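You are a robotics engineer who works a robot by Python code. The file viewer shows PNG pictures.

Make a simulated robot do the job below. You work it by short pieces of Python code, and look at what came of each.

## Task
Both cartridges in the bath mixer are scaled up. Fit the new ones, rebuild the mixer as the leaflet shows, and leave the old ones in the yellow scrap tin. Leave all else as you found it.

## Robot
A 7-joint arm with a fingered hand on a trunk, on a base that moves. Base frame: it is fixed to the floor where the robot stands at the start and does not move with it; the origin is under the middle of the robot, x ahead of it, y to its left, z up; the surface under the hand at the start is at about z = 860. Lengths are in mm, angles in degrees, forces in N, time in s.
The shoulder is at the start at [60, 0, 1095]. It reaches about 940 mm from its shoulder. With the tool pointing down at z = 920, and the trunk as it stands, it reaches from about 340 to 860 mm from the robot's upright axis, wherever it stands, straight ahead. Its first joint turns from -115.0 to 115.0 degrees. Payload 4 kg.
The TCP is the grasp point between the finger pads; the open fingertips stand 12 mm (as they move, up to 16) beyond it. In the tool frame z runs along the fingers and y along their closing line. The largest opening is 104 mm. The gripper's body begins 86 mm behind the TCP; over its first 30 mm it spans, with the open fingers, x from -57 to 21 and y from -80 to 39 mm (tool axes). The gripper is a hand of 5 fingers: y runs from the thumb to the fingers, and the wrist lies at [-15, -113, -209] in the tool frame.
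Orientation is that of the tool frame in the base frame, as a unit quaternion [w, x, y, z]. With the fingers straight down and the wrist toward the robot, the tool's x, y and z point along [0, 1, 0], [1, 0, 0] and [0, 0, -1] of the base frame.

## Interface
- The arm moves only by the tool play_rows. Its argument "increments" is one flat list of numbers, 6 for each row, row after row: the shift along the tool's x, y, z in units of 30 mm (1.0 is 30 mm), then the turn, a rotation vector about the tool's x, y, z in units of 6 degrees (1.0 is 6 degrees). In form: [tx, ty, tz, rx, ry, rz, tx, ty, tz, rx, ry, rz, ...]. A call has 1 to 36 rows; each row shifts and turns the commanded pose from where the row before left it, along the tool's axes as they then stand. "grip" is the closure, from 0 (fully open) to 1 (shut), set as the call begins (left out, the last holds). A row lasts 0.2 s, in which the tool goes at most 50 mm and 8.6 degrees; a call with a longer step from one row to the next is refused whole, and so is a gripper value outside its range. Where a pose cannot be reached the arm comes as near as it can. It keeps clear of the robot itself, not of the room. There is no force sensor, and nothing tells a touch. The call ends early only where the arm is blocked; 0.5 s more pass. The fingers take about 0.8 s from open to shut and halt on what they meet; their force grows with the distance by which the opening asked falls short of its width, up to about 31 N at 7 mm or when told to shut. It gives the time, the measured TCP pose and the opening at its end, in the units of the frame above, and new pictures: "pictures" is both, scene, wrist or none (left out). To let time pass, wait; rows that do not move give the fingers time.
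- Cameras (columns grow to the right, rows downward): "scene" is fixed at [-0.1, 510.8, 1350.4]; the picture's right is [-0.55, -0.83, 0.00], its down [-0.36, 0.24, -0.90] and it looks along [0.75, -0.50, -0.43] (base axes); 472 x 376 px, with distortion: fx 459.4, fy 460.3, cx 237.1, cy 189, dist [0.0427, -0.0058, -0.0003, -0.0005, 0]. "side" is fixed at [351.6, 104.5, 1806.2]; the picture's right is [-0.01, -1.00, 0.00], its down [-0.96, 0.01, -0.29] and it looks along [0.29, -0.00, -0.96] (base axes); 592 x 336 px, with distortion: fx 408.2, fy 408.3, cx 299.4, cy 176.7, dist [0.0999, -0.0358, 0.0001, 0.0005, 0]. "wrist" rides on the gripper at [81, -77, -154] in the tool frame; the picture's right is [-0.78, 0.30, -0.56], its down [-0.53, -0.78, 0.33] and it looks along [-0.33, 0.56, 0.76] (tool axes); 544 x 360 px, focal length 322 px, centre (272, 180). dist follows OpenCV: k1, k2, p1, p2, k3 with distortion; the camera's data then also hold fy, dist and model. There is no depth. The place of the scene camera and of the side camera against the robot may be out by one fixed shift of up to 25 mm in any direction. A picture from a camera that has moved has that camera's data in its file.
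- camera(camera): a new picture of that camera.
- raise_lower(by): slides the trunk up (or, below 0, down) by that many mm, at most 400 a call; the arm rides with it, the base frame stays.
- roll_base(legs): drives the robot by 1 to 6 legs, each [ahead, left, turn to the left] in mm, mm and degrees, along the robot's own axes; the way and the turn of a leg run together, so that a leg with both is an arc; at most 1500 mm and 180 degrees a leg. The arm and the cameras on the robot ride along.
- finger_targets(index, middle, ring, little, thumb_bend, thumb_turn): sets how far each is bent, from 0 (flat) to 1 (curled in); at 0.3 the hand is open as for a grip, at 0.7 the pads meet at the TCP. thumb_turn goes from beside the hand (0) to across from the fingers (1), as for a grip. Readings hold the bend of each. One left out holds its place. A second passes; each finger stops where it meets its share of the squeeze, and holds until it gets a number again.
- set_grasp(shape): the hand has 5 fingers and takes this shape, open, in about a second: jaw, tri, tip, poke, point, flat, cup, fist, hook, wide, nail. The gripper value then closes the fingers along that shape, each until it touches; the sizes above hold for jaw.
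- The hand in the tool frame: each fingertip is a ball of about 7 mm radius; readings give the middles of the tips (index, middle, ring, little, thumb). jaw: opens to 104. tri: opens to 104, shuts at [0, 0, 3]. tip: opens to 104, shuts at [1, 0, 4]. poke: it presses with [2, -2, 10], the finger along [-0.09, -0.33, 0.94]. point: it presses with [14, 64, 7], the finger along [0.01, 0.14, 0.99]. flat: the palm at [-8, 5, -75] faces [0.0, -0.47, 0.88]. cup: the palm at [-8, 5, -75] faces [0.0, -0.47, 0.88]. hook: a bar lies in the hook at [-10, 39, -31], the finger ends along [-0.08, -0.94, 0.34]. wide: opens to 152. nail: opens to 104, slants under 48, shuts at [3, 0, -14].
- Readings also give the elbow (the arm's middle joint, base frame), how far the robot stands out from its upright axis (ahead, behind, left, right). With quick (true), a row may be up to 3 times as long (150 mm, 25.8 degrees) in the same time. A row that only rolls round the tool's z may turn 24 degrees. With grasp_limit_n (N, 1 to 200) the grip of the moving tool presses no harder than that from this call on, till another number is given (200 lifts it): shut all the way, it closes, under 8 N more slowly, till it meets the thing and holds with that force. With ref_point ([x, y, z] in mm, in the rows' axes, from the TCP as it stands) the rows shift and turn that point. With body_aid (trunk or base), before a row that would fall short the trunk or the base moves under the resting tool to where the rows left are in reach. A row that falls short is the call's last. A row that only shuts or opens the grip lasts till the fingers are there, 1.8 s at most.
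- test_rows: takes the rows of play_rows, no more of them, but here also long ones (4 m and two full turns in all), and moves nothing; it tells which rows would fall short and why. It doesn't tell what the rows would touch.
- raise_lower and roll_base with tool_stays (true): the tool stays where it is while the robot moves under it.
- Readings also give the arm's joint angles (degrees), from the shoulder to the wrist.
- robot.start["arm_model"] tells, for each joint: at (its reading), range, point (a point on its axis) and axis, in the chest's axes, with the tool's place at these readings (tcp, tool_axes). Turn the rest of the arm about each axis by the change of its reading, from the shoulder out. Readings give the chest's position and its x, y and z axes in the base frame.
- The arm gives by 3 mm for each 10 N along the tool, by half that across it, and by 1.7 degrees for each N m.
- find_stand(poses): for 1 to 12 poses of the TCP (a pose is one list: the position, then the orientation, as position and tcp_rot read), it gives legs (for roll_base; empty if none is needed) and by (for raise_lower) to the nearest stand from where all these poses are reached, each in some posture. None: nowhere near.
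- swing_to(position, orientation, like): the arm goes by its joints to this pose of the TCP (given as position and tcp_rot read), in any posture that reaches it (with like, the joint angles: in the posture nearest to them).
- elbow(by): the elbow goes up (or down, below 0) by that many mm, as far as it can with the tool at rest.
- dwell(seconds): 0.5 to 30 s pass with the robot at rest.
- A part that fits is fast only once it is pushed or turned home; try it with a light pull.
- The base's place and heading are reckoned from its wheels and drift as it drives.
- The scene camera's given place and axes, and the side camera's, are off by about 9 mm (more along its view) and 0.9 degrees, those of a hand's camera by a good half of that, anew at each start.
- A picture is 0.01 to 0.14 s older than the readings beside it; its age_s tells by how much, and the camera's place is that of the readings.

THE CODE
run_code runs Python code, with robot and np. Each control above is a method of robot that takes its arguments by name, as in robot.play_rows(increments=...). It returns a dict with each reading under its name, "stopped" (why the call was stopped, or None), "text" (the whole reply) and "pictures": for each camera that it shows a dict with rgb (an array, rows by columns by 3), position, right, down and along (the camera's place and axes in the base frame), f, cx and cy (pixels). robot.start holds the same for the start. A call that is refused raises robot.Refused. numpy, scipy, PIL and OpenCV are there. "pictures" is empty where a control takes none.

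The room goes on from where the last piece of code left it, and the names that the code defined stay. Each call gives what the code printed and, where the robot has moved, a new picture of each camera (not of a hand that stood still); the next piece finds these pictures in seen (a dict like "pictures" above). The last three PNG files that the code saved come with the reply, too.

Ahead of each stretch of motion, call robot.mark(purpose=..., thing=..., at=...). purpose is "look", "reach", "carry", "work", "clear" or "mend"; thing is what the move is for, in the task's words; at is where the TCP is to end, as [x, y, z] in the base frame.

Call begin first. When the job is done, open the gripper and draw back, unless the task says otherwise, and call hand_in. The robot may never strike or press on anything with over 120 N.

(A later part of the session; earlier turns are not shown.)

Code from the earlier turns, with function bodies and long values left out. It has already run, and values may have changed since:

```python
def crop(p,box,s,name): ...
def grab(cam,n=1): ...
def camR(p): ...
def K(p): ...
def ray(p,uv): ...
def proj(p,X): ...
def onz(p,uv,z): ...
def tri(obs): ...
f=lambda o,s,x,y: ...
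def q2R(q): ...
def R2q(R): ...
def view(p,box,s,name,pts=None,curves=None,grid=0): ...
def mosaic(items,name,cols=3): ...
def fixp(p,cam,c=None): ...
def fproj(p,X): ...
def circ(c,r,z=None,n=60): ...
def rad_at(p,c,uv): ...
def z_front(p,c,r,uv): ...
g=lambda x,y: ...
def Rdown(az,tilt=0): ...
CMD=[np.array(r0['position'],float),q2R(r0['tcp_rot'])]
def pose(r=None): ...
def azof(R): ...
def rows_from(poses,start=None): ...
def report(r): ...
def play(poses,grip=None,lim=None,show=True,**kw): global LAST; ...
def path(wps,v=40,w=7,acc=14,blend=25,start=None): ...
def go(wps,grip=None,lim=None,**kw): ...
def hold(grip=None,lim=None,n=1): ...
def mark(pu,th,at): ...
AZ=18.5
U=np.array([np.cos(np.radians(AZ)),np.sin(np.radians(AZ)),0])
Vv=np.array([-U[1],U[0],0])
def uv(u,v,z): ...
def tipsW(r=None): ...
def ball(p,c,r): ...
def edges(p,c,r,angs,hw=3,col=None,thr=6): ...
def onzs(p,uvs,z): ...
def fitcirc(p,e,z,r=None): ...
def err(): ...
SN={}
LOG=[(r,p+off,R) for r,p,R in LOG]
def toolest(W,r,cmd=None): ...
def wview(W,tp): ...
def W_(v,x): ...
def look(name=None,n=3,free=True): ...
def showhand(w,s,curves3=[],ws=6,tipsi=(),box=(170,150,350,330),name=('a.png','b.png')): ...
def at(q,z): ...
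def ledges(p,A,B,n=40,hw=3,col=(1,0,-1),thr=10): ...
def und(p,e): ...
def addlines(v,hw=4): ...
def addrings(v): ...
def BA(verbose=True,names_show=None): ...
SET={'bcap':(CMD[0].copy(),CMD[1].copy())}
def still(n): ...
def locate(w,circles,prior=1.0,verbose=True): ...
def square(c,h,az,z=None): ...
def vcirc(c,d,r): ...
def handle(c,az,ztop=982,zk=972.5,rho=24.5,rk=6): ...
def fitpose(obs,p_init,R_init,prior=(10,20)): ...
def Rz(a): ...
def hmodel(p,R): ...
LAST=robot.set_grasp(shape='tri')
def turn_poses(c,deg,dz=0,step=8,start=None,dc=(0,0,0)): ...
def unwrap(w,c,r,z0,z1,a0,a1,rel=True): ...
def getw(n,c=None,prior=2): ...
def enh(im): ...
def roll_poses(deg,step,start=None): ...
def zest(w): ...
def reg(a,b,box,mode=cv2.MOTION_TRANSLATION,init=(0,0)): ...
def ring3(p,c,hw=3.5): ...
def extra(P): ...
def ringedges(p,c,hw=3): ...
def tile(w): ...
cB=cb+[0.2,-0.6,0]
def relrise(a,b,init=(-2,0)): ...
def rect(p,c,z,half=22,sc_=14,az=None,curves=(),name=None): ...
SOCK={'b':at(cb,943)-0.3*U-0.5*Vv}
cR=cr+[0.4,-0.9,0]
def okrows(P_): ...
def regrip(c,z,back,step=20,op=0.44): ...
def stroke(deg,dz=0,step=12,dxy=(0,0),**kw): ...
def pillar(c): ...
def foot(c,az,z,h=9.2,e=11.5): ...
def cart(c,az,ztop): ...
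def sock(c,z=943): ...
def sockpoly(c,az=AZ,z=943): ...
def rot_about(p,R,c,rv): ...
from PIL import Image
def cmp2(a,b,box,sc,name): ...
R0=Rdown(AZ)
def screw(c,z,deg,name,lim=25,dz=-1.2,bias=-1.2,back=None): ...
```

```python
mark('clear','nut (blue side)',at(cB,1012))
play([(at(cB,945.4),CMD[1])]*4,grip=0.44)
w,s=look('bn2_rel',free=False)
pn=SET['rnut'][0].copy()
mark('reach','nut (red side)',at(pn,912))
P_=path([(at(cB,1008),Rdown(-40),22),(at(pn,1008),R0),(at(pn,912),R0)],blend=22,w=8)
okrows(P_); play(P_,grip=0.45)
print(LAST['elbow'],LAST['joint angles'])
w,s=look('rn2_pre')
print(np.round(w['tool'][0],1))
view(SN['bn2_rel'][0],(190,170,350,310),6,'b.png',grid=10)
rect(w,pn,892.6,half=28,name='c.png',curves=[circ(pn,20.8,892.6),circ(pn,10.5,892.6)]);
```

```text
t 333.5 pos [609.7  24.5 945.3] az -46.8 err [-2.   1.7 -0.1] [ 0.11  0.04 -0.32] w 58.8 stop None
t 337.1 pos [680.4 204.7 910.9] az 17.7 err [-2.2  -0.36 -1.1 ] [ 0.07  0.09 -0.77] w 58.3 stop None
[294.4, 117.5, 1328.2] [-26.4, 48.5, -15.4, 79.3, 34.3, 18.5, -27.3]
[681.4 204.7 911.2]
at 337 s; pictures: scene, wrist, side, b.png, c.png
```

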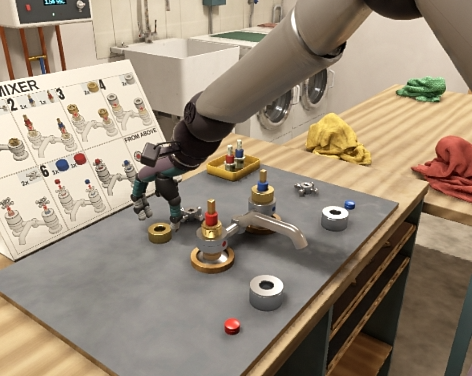

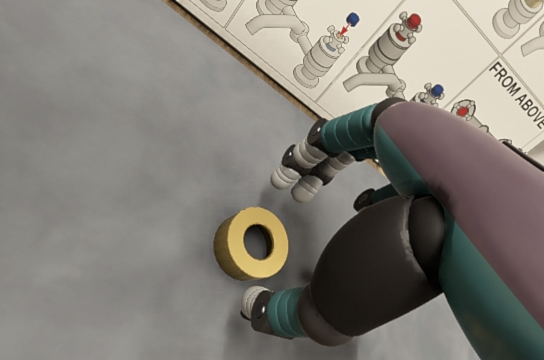

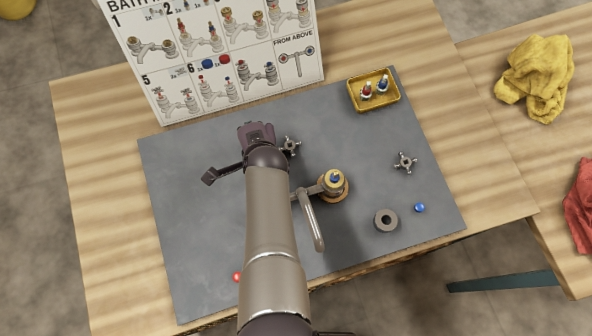

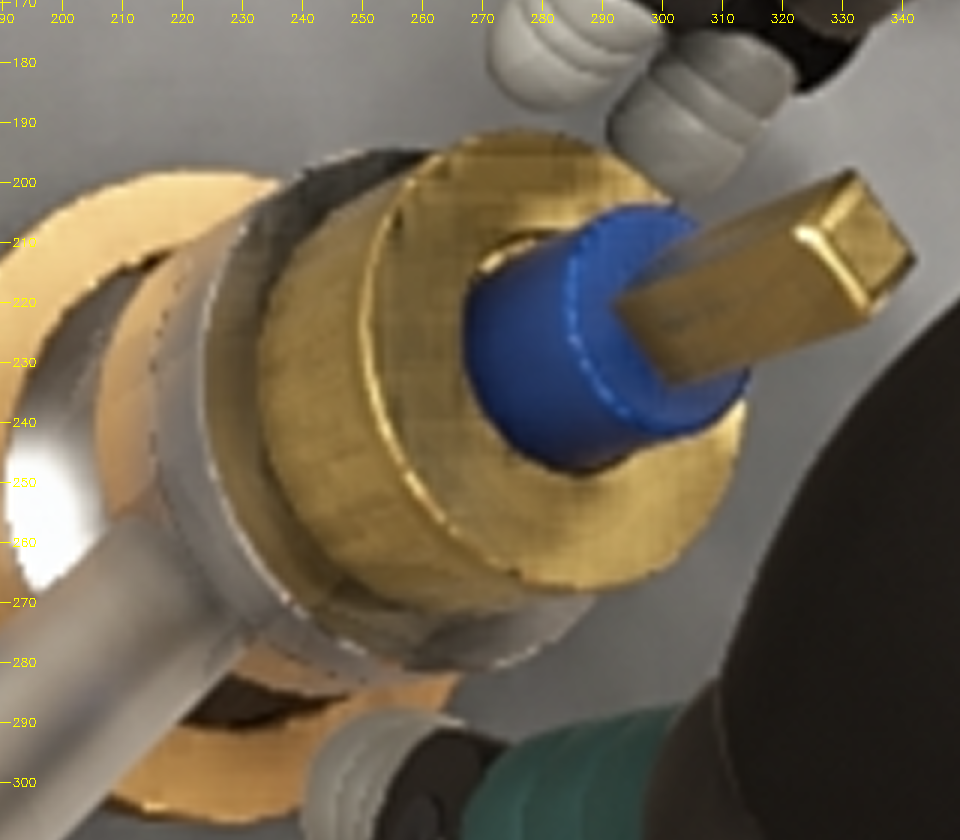

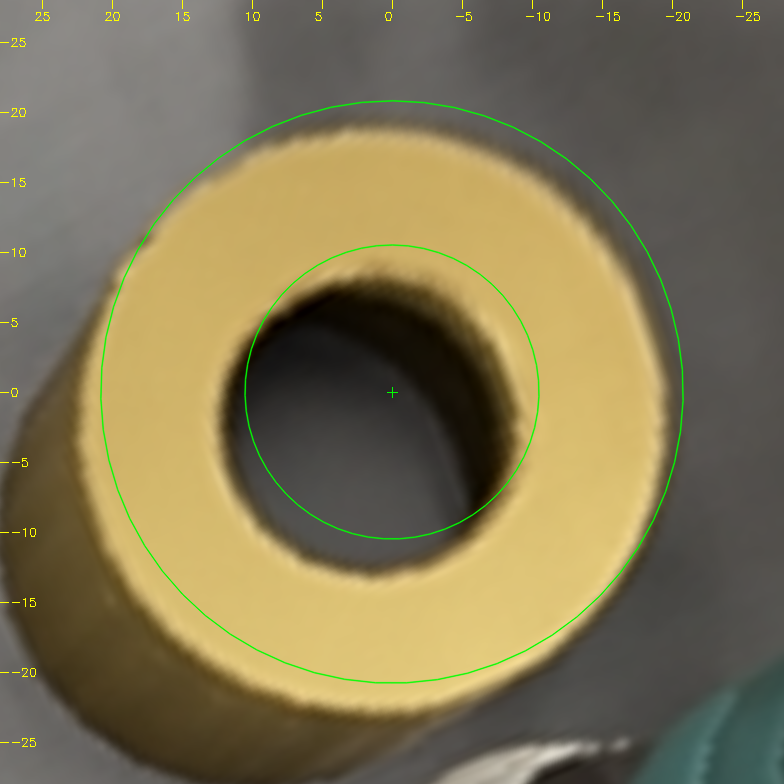

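```python
pn=pn-1.0*U+0.9*Vv
mark('reach','nut (red side)',at(pn,889))
go([(at(pn,889),R0,12)])
hold(grip=1,lim=25)
w,s=look('rn2_grip',free=False)
print(LAST['width'],LAST['fingertips'])
cmp2(SN['bn2_grip'][0],w,(200,160,360,320),4,'c.png')
assert 27<LAST['width']<35
mark('carry','nut (red side)',at(cR,1009))
P_=path([(at(pn,905),R0,12),(at(pn,1014),Rdown(AZ+45)),(at(cR,1014),Rdown(AZ+130)),(at(cR,1009),Rdown(AZ+138),8)],w=8,blend=14)
print(len(P_))
okrows(P_); play(P_)
w,s=look('rn2_hover')
tp=w['tool'];print(np.round(tp[0],1),azof(tp[1]),LAST["joints allow a turn about the tool's z of"],LAST['elbow'])
nc=tp[0]+[0,0,4.0]
showhand(w,s,[circ(nc,20.8,nc[2]),circ(nc,10.5,nc[2]),square(SOCK['r'],4.5,AZ,987),circ(SOCK['r'],9.8,963.5),circ(SOCK['r'],25.5,928.5),circ(SOCK['r'],14.8,946)],box=(170,150,350,330),ws=6)
```

```text
t 338.2 pos [681.4 205.1 888.7] az 18.2 err [ 0.03 -0.5  -0.3 ] [-0.03  0.16 -0.27] w 58.3 stop None
t 340.0 pos [681.5 205.2 888.5] az 18.4 err [ 0.13 -0.4  -0.5 ] [ 0.13  0.19 -0.11] w 29.0 stop None
29.0 [[9.4, 22.5, 3.5], [-10.2, 21.0, 4.7], [-24.2, -7.3, -62.4], [-36.1, -8.0, -68.0], [0.4, -26.0, 3.5]]
21
t 344.9 pos [ 563.1  164.8 1008.3] az 155.9 err [-1.6  0.  -0.7] [-0.03 -0.16 -0.58] w 28.0 stop None
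[ 563.7  166.2 1009.2] 156.06930881049084 [290.0, -20.0] [348.0, 14.1, 1292.8]
at 345 s; pictures: scene, wrist, side, c.png, a.png, b.png
```

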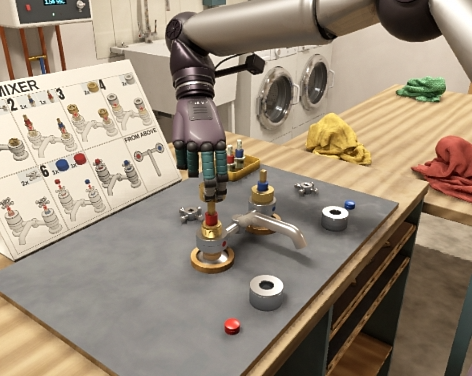

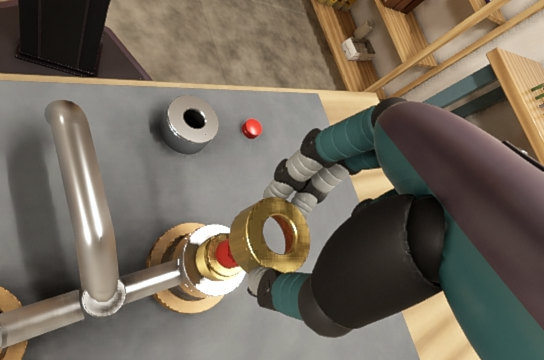

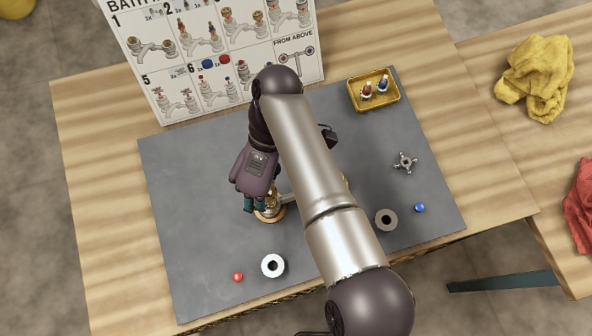

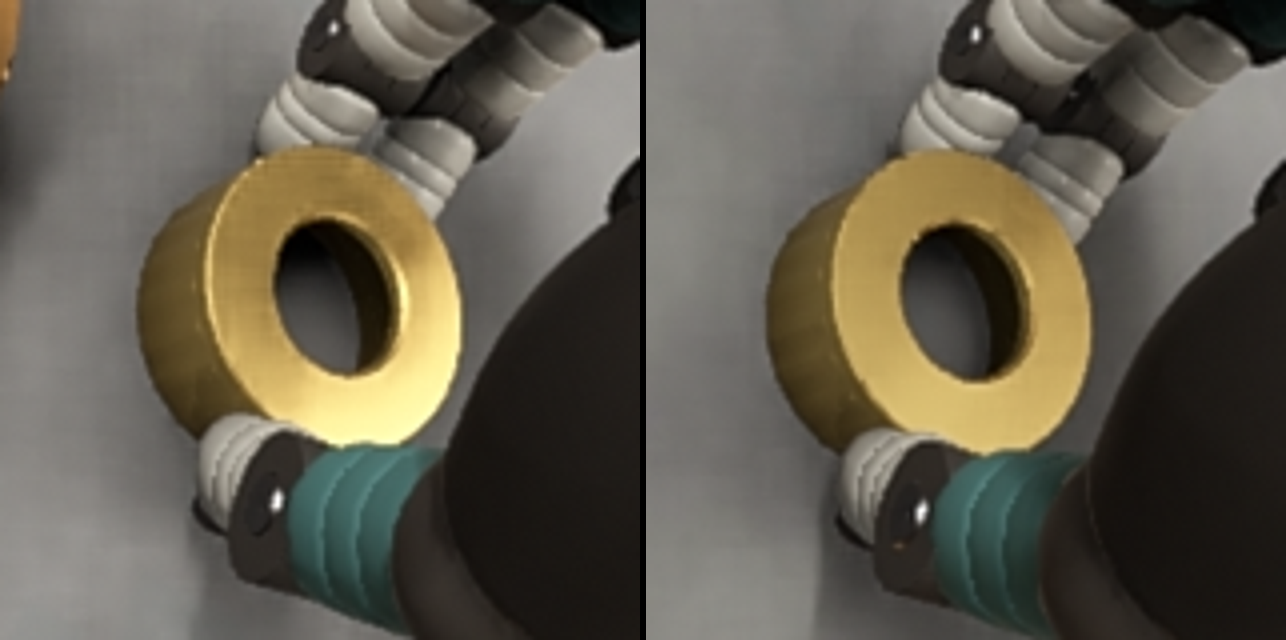

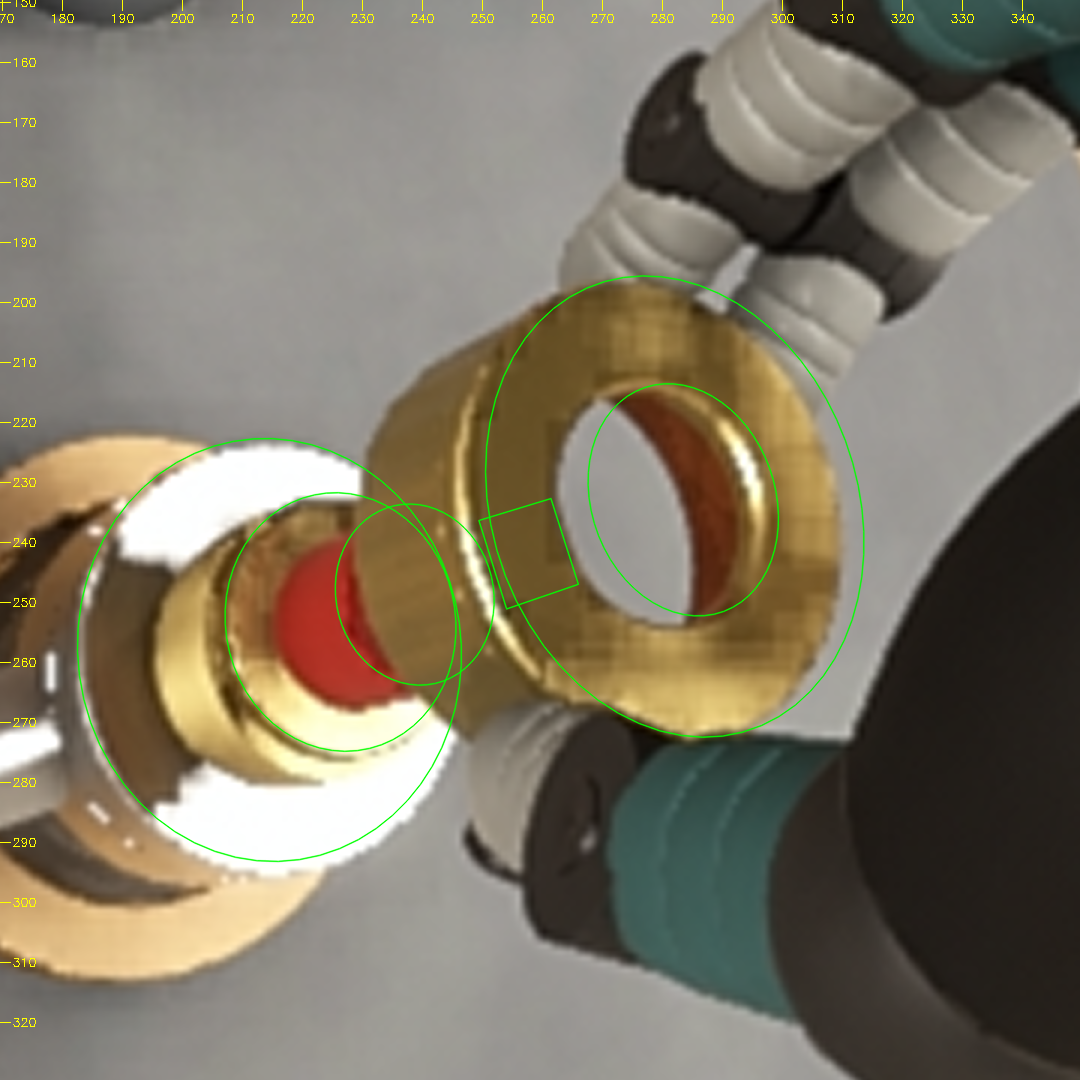

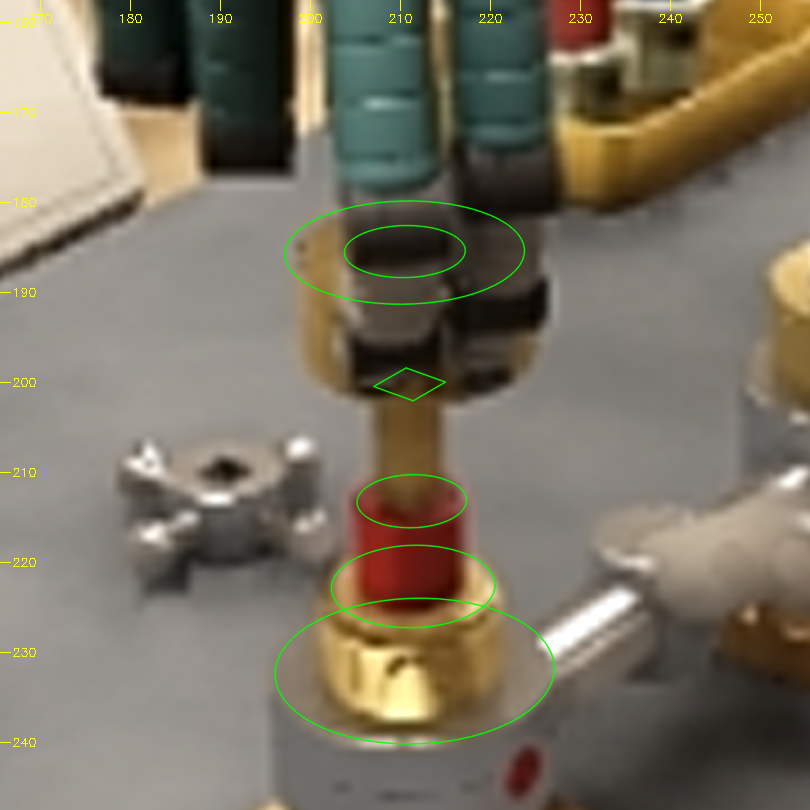

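```python
off=onz(w,[283.5-4.2,233.0+0.9],nc[2])-onz(w,[283.5,233.0],nc[2])
q=fproj(w,np.array([at(SOCK['r'],940)]))[0]
po=onz(w,q+[-0.3,1.2],940)-at(SOCK['r'],940)
d=at(SOCK['r']+po,0)-at(tp[0]+off,0); print(off,po,d)
assert np.linalg.norm(d)<4
c1=CMD[0]+d
mark('carry','nut (red side)',at(c1,966))
go([(at(c1,1002),None,6),(at(c1,966),None,9)],blend=3)
w,s=look('rn2_in1')
tp=w['tool'];print(np.round(tp[0],1))
nc=tp[0]+[0,0,4.0]+off
showhand(w,s,[circ(nc,20.8,nc[2]),circ(nc,10.5,nc[2]),square(nc,4.5,AZ,987),circ(nc,9.8,963.5),circ(nc,25.5,928.5)],box=(190,170,340,310),ws=7)
```

```text
[ 0.7  -2.82  0.  ] [ 0.85 -0.23  0.  ] [0.22 2.09 0.  ]
t 346.5 pos [564.6 168.9 966. ] az 156.3 err [-0.32  2.01  0.  ] [ 0.06 -0.1  -0.17] w 28.0 stop None
[564.7 169.5 966.3]
at 347 s; pictures: scene, wrist, side, a.png, b.png
```

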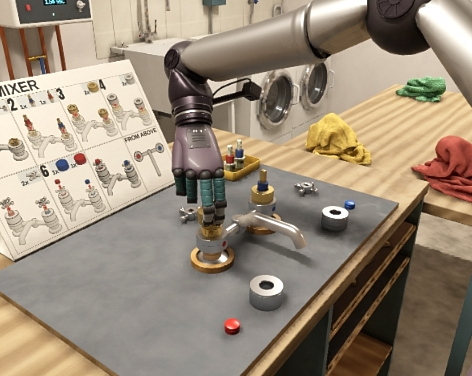

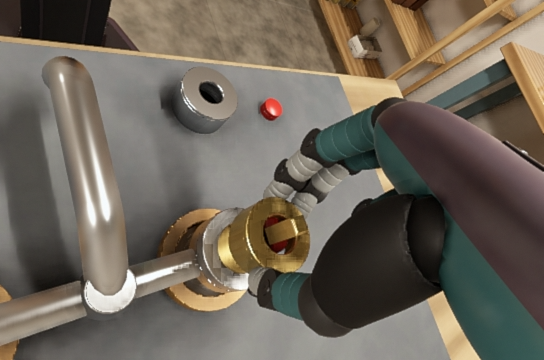

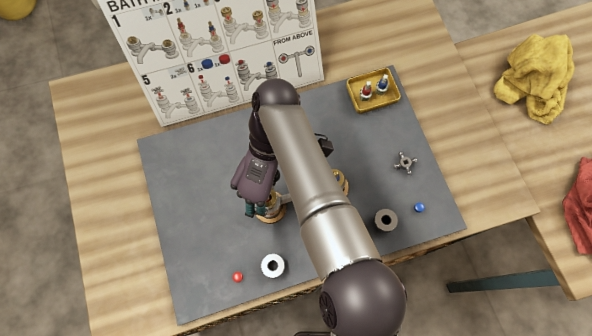

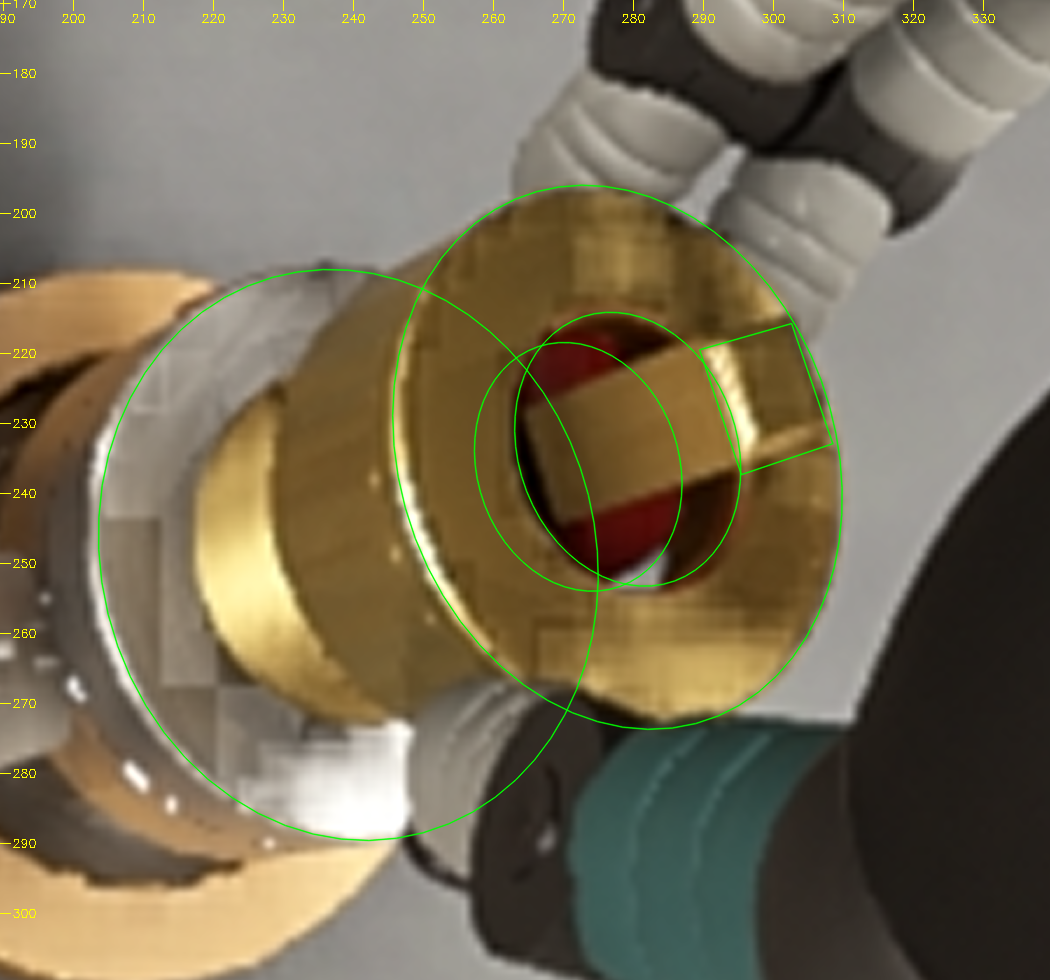

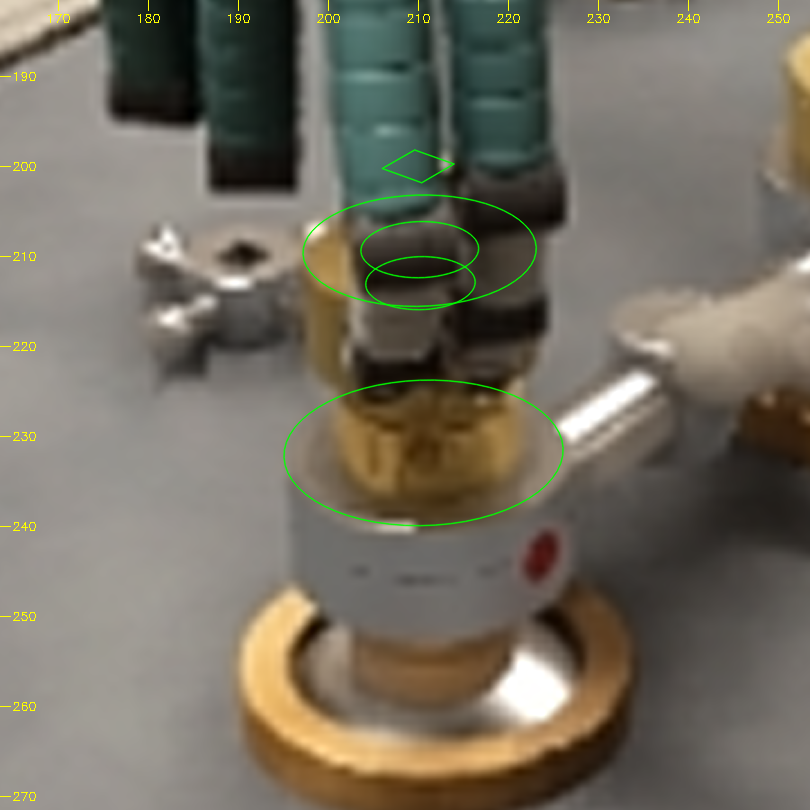

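```python
d=onz(w,[283.5-0.7,233.0-0.8],nc[2])-onz(w,[283.5,233.0],nc[2]); print(d)
c1=CMD[0]+d
mark('carry','nut (red side)',at(c1,949))
go([(at(c1,963),None,3),(at(c1,949),None,4)],blend=1)
w,s=look('rn2_in2',free=False)
tp=w['tool'];print(np.round(tp[0],1))
nc=tp[0]+[0,0,4.0]+off
showhand(w,s,[circ(nc,20.8,nc[2]),circ(nc,10.5,nc[2]),square(nc,4.5,AZ,987),circ(nc,9.8,963.5),circ(nc,25.5,928.5)],box=(190,170,340,310),ws=7)
```

```text
[-0.4  -0.43  0.  ]
t 347.8 pos [565.5 168.5 950.4] az 156.3 err [0.98 2.04 1.4 ] [ 0.1   0.06 -0.17] w 28.0 stop None
[564.9 169.9 950.6]
at 348 s; pictures: scene, wrist, side, a.png, b.png
```

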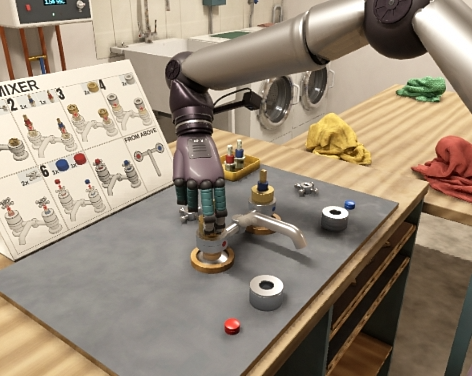

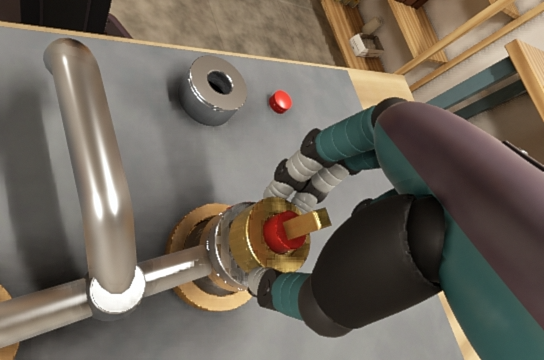

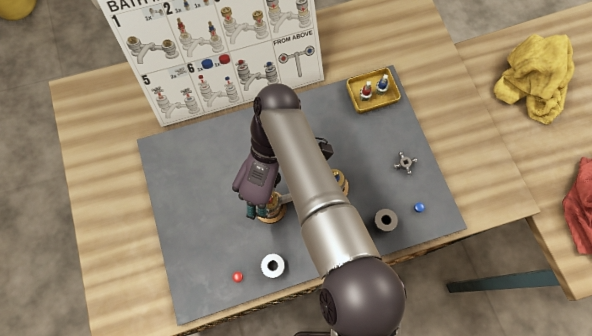

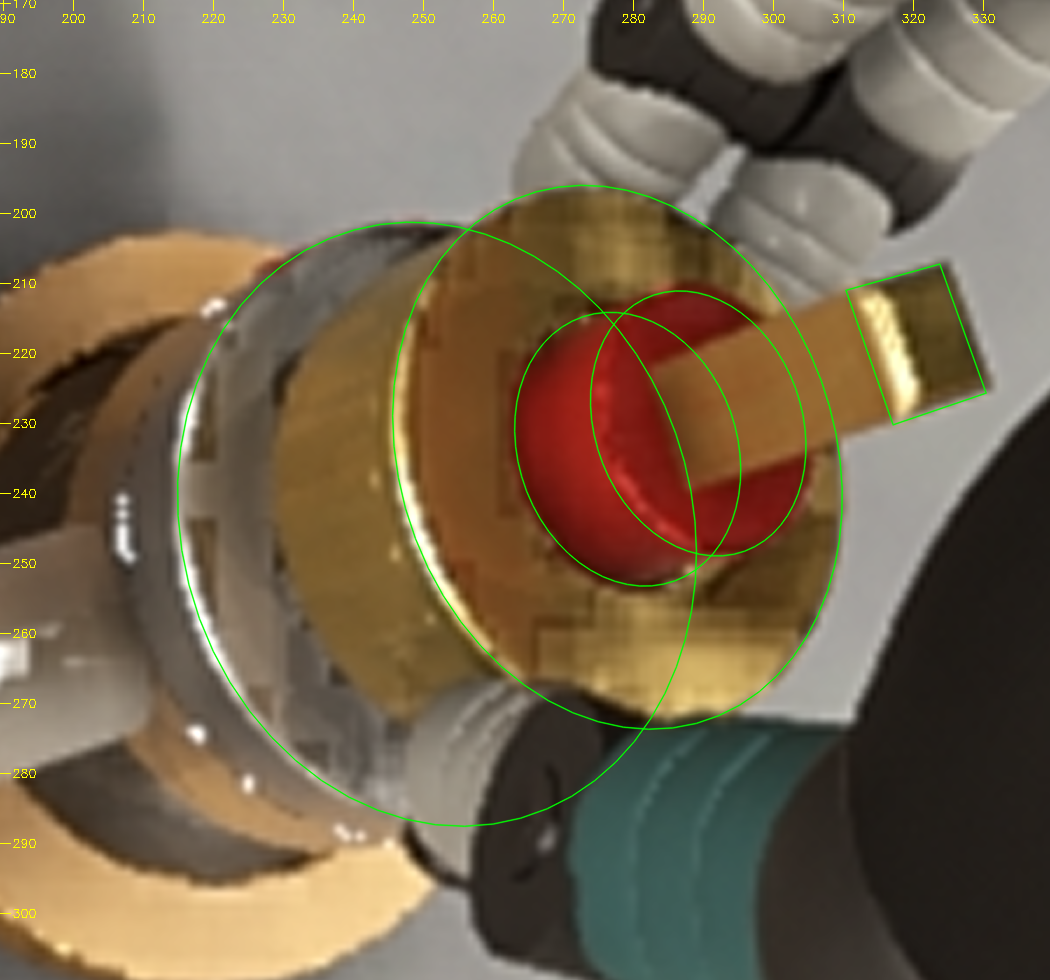

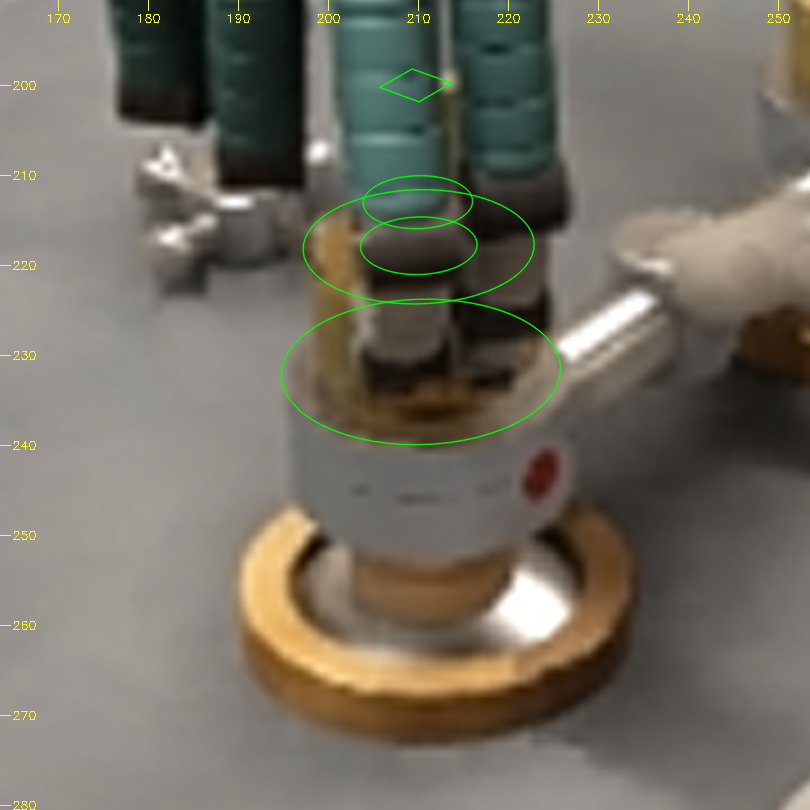

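```python
mark('work','nut (red side)',at(cR,948))
ca=CMD[0]+off
P_=[(at(CMD[0],947.8),CMD[1])]; P_+=turn_poses(ca,-288,dz=-1.0,step=12,start=P_[-1],dc=at(cR,0)-at(ca,0))
print(len(P_)); okrows(P_); play(P_)
w,s=look('rn2_t1',free=False)
print(np.round(w['tool'][0],1),LAST["joints allow a turn about the tool's z of"],LAST['fingertips'],LAST['elbow'])
print(relrise(SN['rn2_in2'][0],SN['rn2_t1'][0],init=(0,0)))
Image.fromarray(np.hstack([tile(SN[k][0]) for k in ('rn2_in2','rn2_t1')])).save('a.png')
P_=[(at(cR,948.4),CMD[1])]; P_+=roll_poses(300,20,start=P_[-1]); print(robot.test_rows(increments=rows_from(P_))['text'][:300])
```

```text
26
t 353.7 pos [560.8 166.5 949.5] az -131.8 err [-1.01  1.5   2.7 ] [-0.15 -0.07 -0.34] w 27.7 stop None
[560.2 168.1 949. ] [30.0, -340.0] [[6.4, 21.7, 4.0], [-7.9, 19.4, 4.1], [-24.8, -5.6, -64.3], [-37.1, -5.7, -69.9], [2.8, -27.2, 2.9]] [273.9, 263.4, 1177.7]
(array([3.62, 1.29]), (array([-3.28, -0.08]), 0.772), (array([0.35, 1.21]), 0.818))
every row is in reach
fingertips at the last pose, as now bent (base frame): [[541.0, 164.0, 945.0], [546.0, 178.0, 945.0], [574.0, 189.0, 1014.0], [578.0, 201.0, 1019.0], [590.0, 157.0, 946.0]]
at 354 s; pictures: scene, wrist, side, a.png
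```

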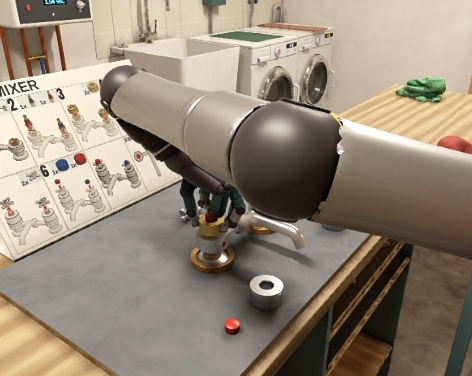

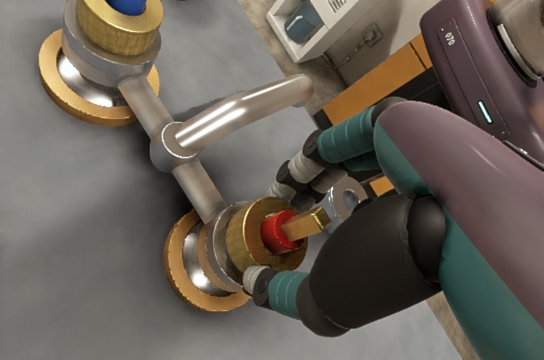

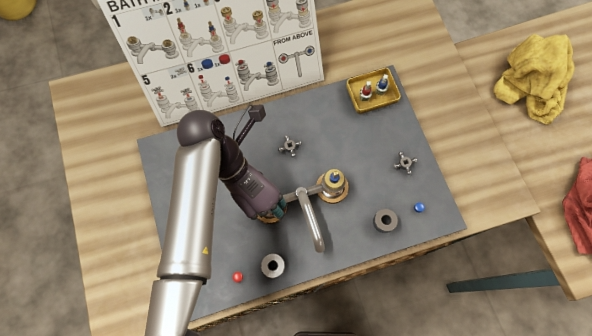

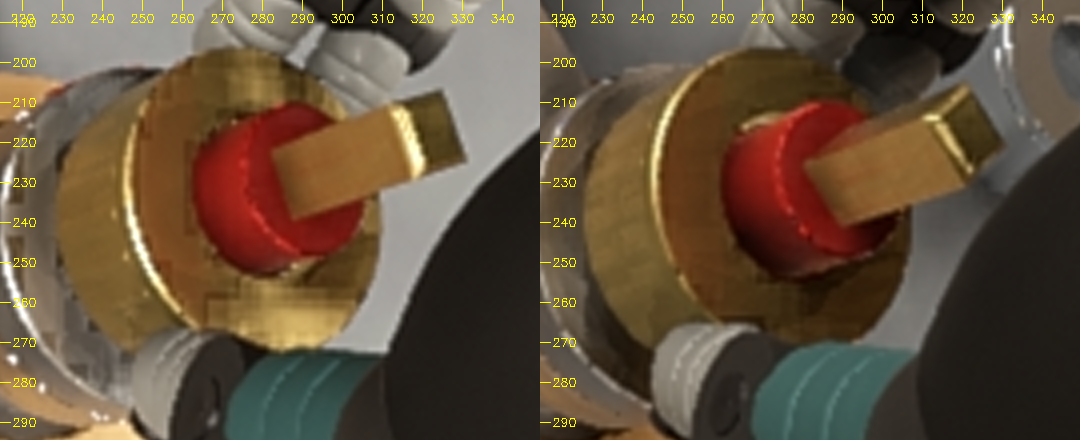

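```python
cR2=cR+np.array([0.2,0.0,0])
w,s=screw(cR2,948.4,298,'rn2_t2')
print(LAST['elbow'],LAST['joint angles'])
print(relrise(SN['rn2_t1'][0],SN['rn2_t2'][0],init=(2,0)))
Image.fromarray(np.vstack([np.hstack([tile(SN[k][0]) for k in ks]) for ks in (('rn2_in2','rn2_t2_g'),('rn2_t1','rn2_t2'))])).save('a.png')
```

```text
t 358.4 pos [566.5 165.1 949.5] az 166.0 err [1.6 0.3 1.1] [ 0.16 -0.02 -0.47] w 58.5 stop None
t 360.3 pos [566.3 165.6 949.4] az 166.0 err [1.4 0.8 1. ] [-0.07  0.09 -0.47] w 29.3 stop None
t 366.3 pos [564.1 166.1 948.4] az -131.6 err [-0.8  1.3  2.4] [-0.36  0.01 -0.08] w 29.0 stop None
[562.8 167.3 948.7] [[8.9, 22.7, 4.0], [-9.1, 21.2, 4.0]] [-1.2, -25.4, 3.5]
[277.6, 262.7, 1178.9] [-50.3, 75.9, -74.7, 53.1, 40.6, 110.4, 127.0]
(array([ 0.9 , -0.95]), (array([5.37, 0.27]), 0.966), (array([ 6.28, -0.68]), 0.978))
at 366 s; pictures: scene, wrist, side, a.png
```

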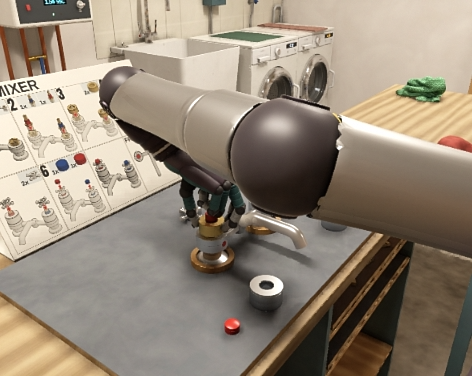

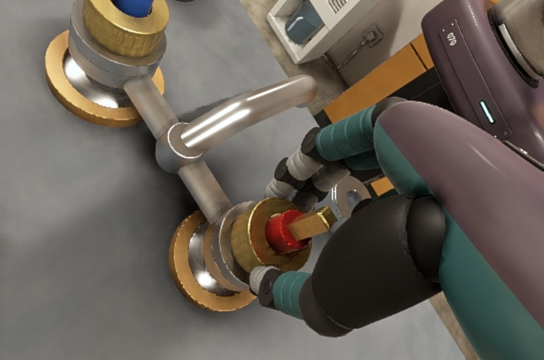

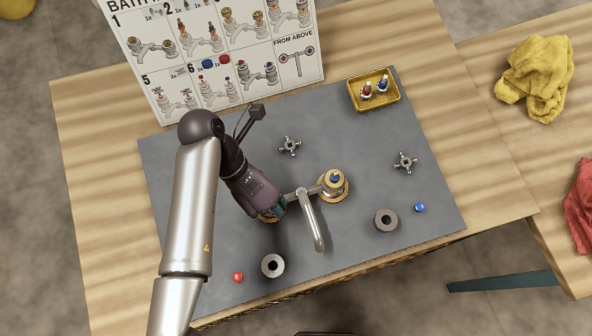

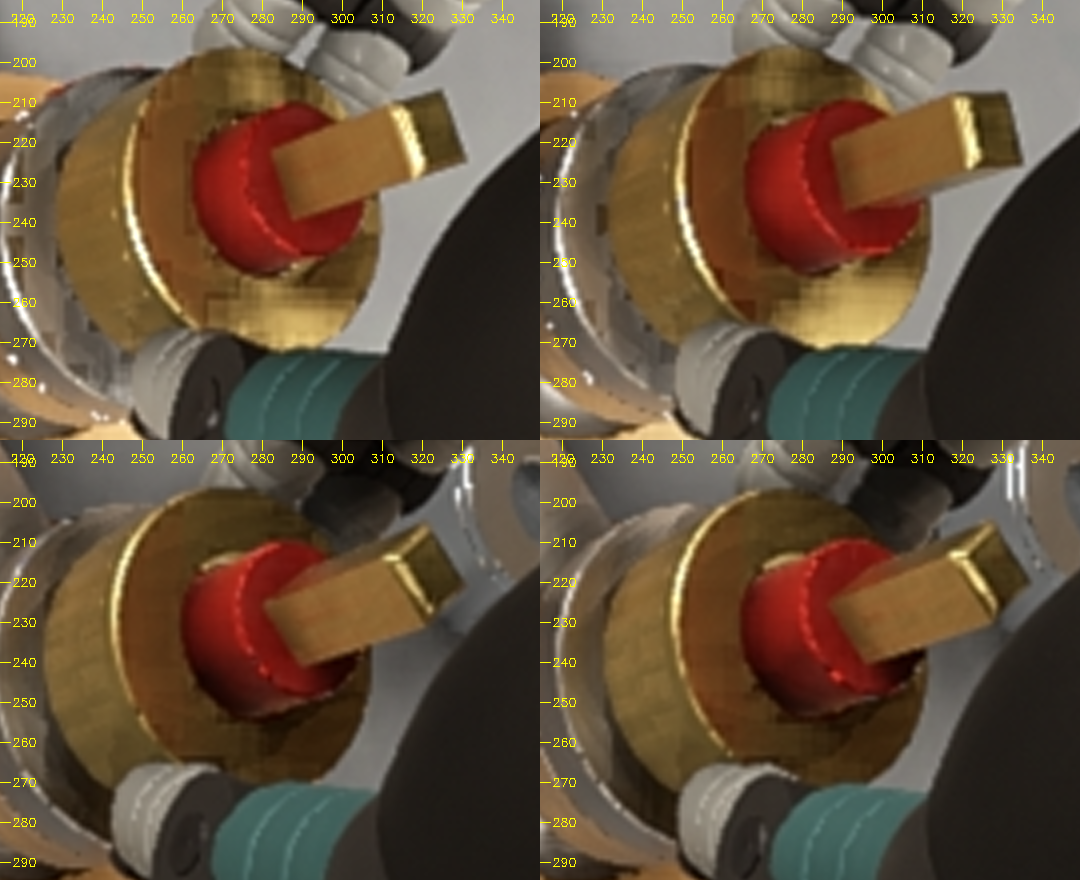

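```python
w,s=screw(cR2,946.4,298,'rn2_t3')
print(relrise(SN['rn2_t2'][0],SN['rn2_t3'][0],init=(2,0)))
w,s=screw(cR2,945.0,298,'rn2_t4',bias=-0.8,dz=-1.0)
print(LAST['elbow'],LAST['joint angles'])
Image.fromarray(np.vstack([np.hstack([tile(SN[k][0]) for k in ks]) for ks in (('rn2_t3_g','rn2_t4_g'),('rn2_t3','rn2_t4'))])).save('a.png')
print(relrise(SN['rn2_t3'][0],SN['rn2_t4'][0],init=(1,0)))
```

```text
t 372.1 pos [565.2 166.7 948.7] az 166.4 err [0.3 1.9 2.3] [-0.05  0.25 -0.06] w 58.3 stop None
t 374.0 pos [565.2 166.6 948.5] az 166.4 err [0.3 1.8 2.1] [-0.05  0.25 -0.15] w 30.2 stop None
t 380.1 pos [564.  166.1 947.6] az -131.7 err [-0.9  1.3  3.6] [-0.32  0.12 -0.19] w 28.9 stop None
[562.1 167.3 947.5] [[9.8, 22.4, 4.8], [-9.5, 23.2, 4.4]] [-0.8, -26.6, 3.1]
(array([1.57, 0.23]), (array([-0.95,  0.25]), 0.993), (array([0.62, 0.48]), 0.971))
t 384.8 pos [564.3 166.6 947.9] az 166.4 err [-0.6  1.8  2.9] [ 0.2   0.3  -0.15] w 58.1 stop None
t 386.7 pos [564.2 166.  948.9] az 166.2 err [-0.7  1.2  3.9] [ 0.11  0.23 -0.31] w 30.4 stop None
t 392.7 pos [565.5 161.7 949.3] az -130.9 err [ 0.6 -3.1  6.1] [-0.48 -0.31  0.64] w 28.5 stop None
[564.7 163.8 948.6] [[9.2, 19.9, 4.7], [-8.7, 25.2, 4.0]] [-4.9, -24.9, 1.7]
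[278.5, 261.2, 1181.5] [-50.3, 75.8, -74.5, 53.3, 39.9, 109.7, 126.3]
(array([0.47, 0.11]), (array([8.08, 3.89]), 0.973), (array([8.55, 4.  ]), 0.902))
at 393 s; pictures: scene, wrist, side, a.png
```

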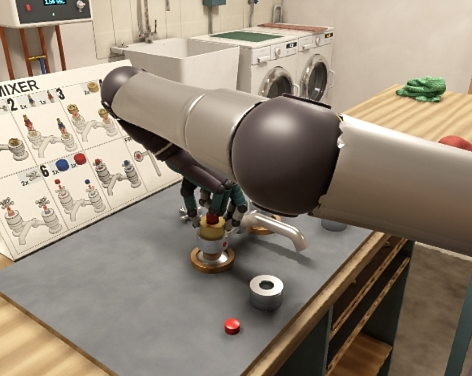

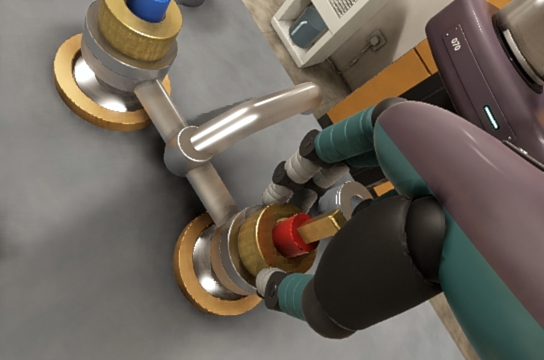

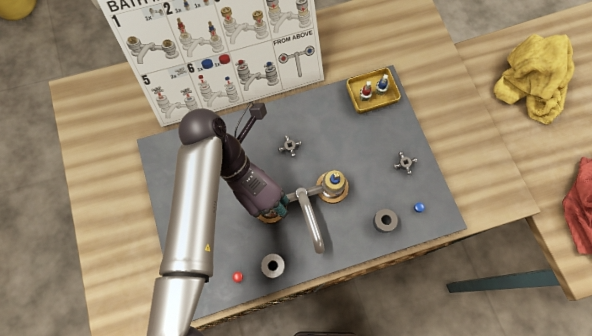

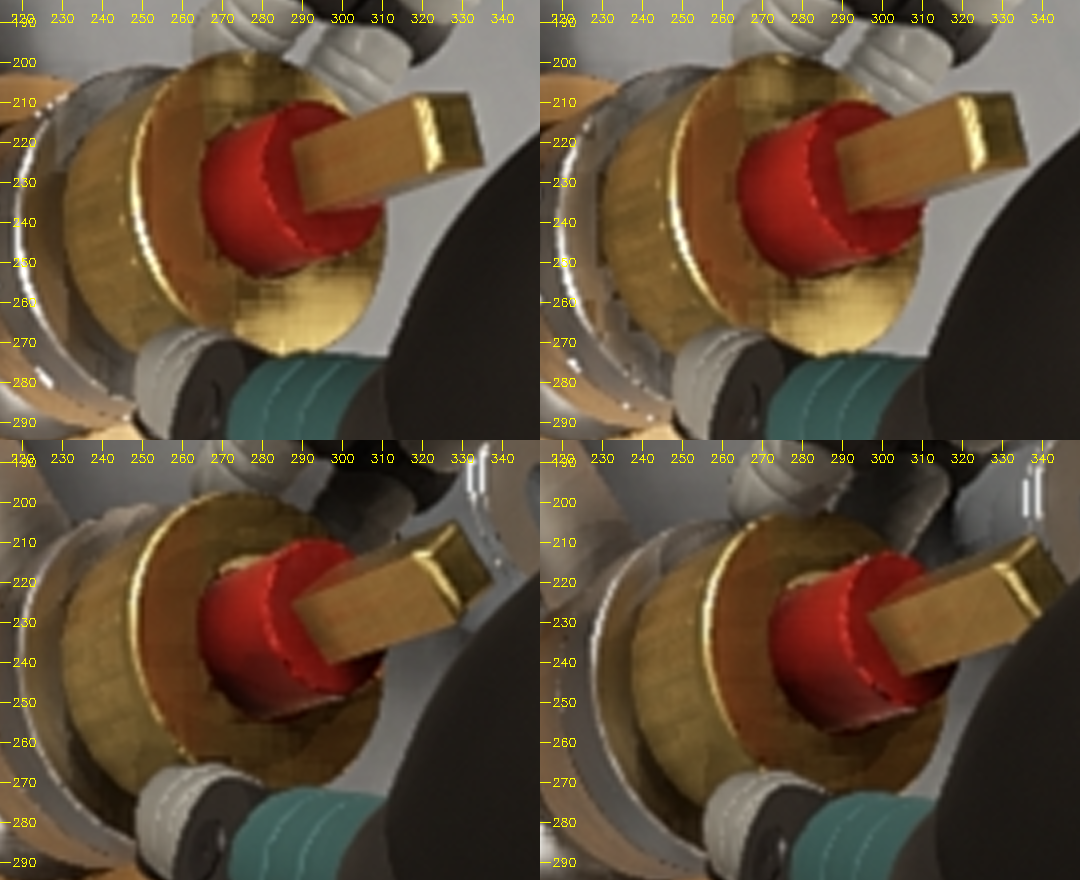

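```python
mark('clear','nut (red side)',at(cR,1012))
play([(at(cR2,946.5),CMD[1])]*4,grip=0.44)
w,s=look('rn2_rel',free=False)
print(np.round(w['tool'][0],1),LAST['chest position'],LAST['trunk travel left (down, up)'])
for k in SN:
    if k.startswith('rn_'): print(k,np.round(SN[k][0]['cmd'][0],1),round(azof(SN[k][0]['cmd'][1]),1),SN[k][0]['r']['position'],SN[k][0]['r']['width'],SN[k][0]['r']['chest position'])
for r,p,R in LOG[-16:]: print(r['time_s'],np.round(np.array(r['position'])-p,1),r['chest position'],r['trunk travel left (down, up)'],r['width'])
Image.fromarray(np.hstack([view(SN[k][0],(215,185,350,295),5,None,grid=10) for k in ('rn_pre','rn2_rel')])).save('a.png')
print(relrise(SN['rn_pre'][0],SN['rn2_rel'][0],init=(-3,0)))
```

```text
t 394.1 pos [565.2 165.5 949.7] az -131.7 err [0.3 0.7 3.2] [-0.19 -0.17 -0.23] w 58.5 stop None
[564.1 166.8 949.8] [2.0, 1.0, 1093.5] [-675.0, 315.0]
rn_pre [564.7 164.8 945.3] -121.5 [563.6, 165.4, 946.6] 62.2 [1.2, 1.9, 1094.6]
rn_t1 [564.7 164.8 946.1] 160.5 [565.1, 167.2, 947.5] 28.7 [2.8, 1.3, 1093.8]
rn_t2 [564.7 164.8 947.6] 160.5 [564.1, 164.5, 947.5] 28.6 [2.5, 1.0, 1096.3]
rn_t3 [564.7 164.8 948.9] 160.5 [563.8, 166.0, 948.5] 28.7 [2.2, 0.0, 1093.2]
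rn_t4 [564.7 164.8 953.2] 160.5 [564.9, 165.7, 952.8] 31.4 [3.2, -0.3, 1094.7]
rn_down [682.6 205.1 888.6] 18.5 [683.1, 204.7, 888.5] 30.3 [3.1, 0.0, 1095.2]
rn_rel [682.6 205.1 888.6] 18.5 [682.9, 204.8, 888.7] 57.5 [3.0, 0.0, 1095.2]
338.2 [ 0.  -0.5 -0.3] [2.2, 1.5, 1094.3] [-675.0, 315.0] 58.3
340.0 [ 0.1 -0.4 -0.5] [1.8, 1.5, 1095.3] [-675.0, 315.0] 29.0
344.9 [-1.6  0.  -0.7] [2.0, 1.1, 1095.8] [-675.0, 315.0] 28.0
346.5 [-0.3  2.   0. ] [2.8, 2.4, 1094.2] [-675.0, 315.0] 28.0
347.8 [1.  2.  1.4] [2.8, 2.4, 1094.2] [-675.0, 315.0] 28.0
353.7 [-1.   1.5  2.7] [2.4, 2.7, 1093.5] [-675.0, 315.0] 27.7
358.4 [1.6 0.3 1.1] [3.0, 0.6, 1094.8] [-675.0, 315.0] 58.5
360.3 [1.4 0.8 1. ] [2.9, 0.8, 1094.8] [-675.0, 315.0] 29.3
366.3 [-0.8  1.3  2.4] [2.0, 2.3, 1094.0] [-675.0, 315.0] 29.0
372.1 [0.3 1.9 2.3] [3.4, 1.4, 1095.5] [-675.0, 315.0] 58.3
374.0 [0.3 1.8 2.1] [3.4, 1.5, 1095.5] [-675.0, 315.0] 30.2
380.1 [-0.9  1.3  3.6] [1.8, 3.7, 1098.4] [-675.0, 315.0] 28.9
384.8 [-0.6  1.8  2.9] [2.5, 1.5, 1094.7] [-675.0, 315.0] 58.1
386.7 [-0.7  1.2  3.9] [2.6, 1.6, 1094.7] [-675.0, 315.0] 30.4
392.7 [ 0.6 -3.1  6.1] [2.2, 1.3, 1094.7] [-675.0, 315.0] 28.5
394.1 [0.3 0.7 3.2] [2.0, 1.0, 1093.5] [-675.0, 315.0] 58.5
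(array([0.36, 2.46]), (array([-3.21,  5.25]), 0.971), (array([-2.85,  7.7 ]), 0.929))
at 394 s; pictures: scene, wrist, side, a.png
```

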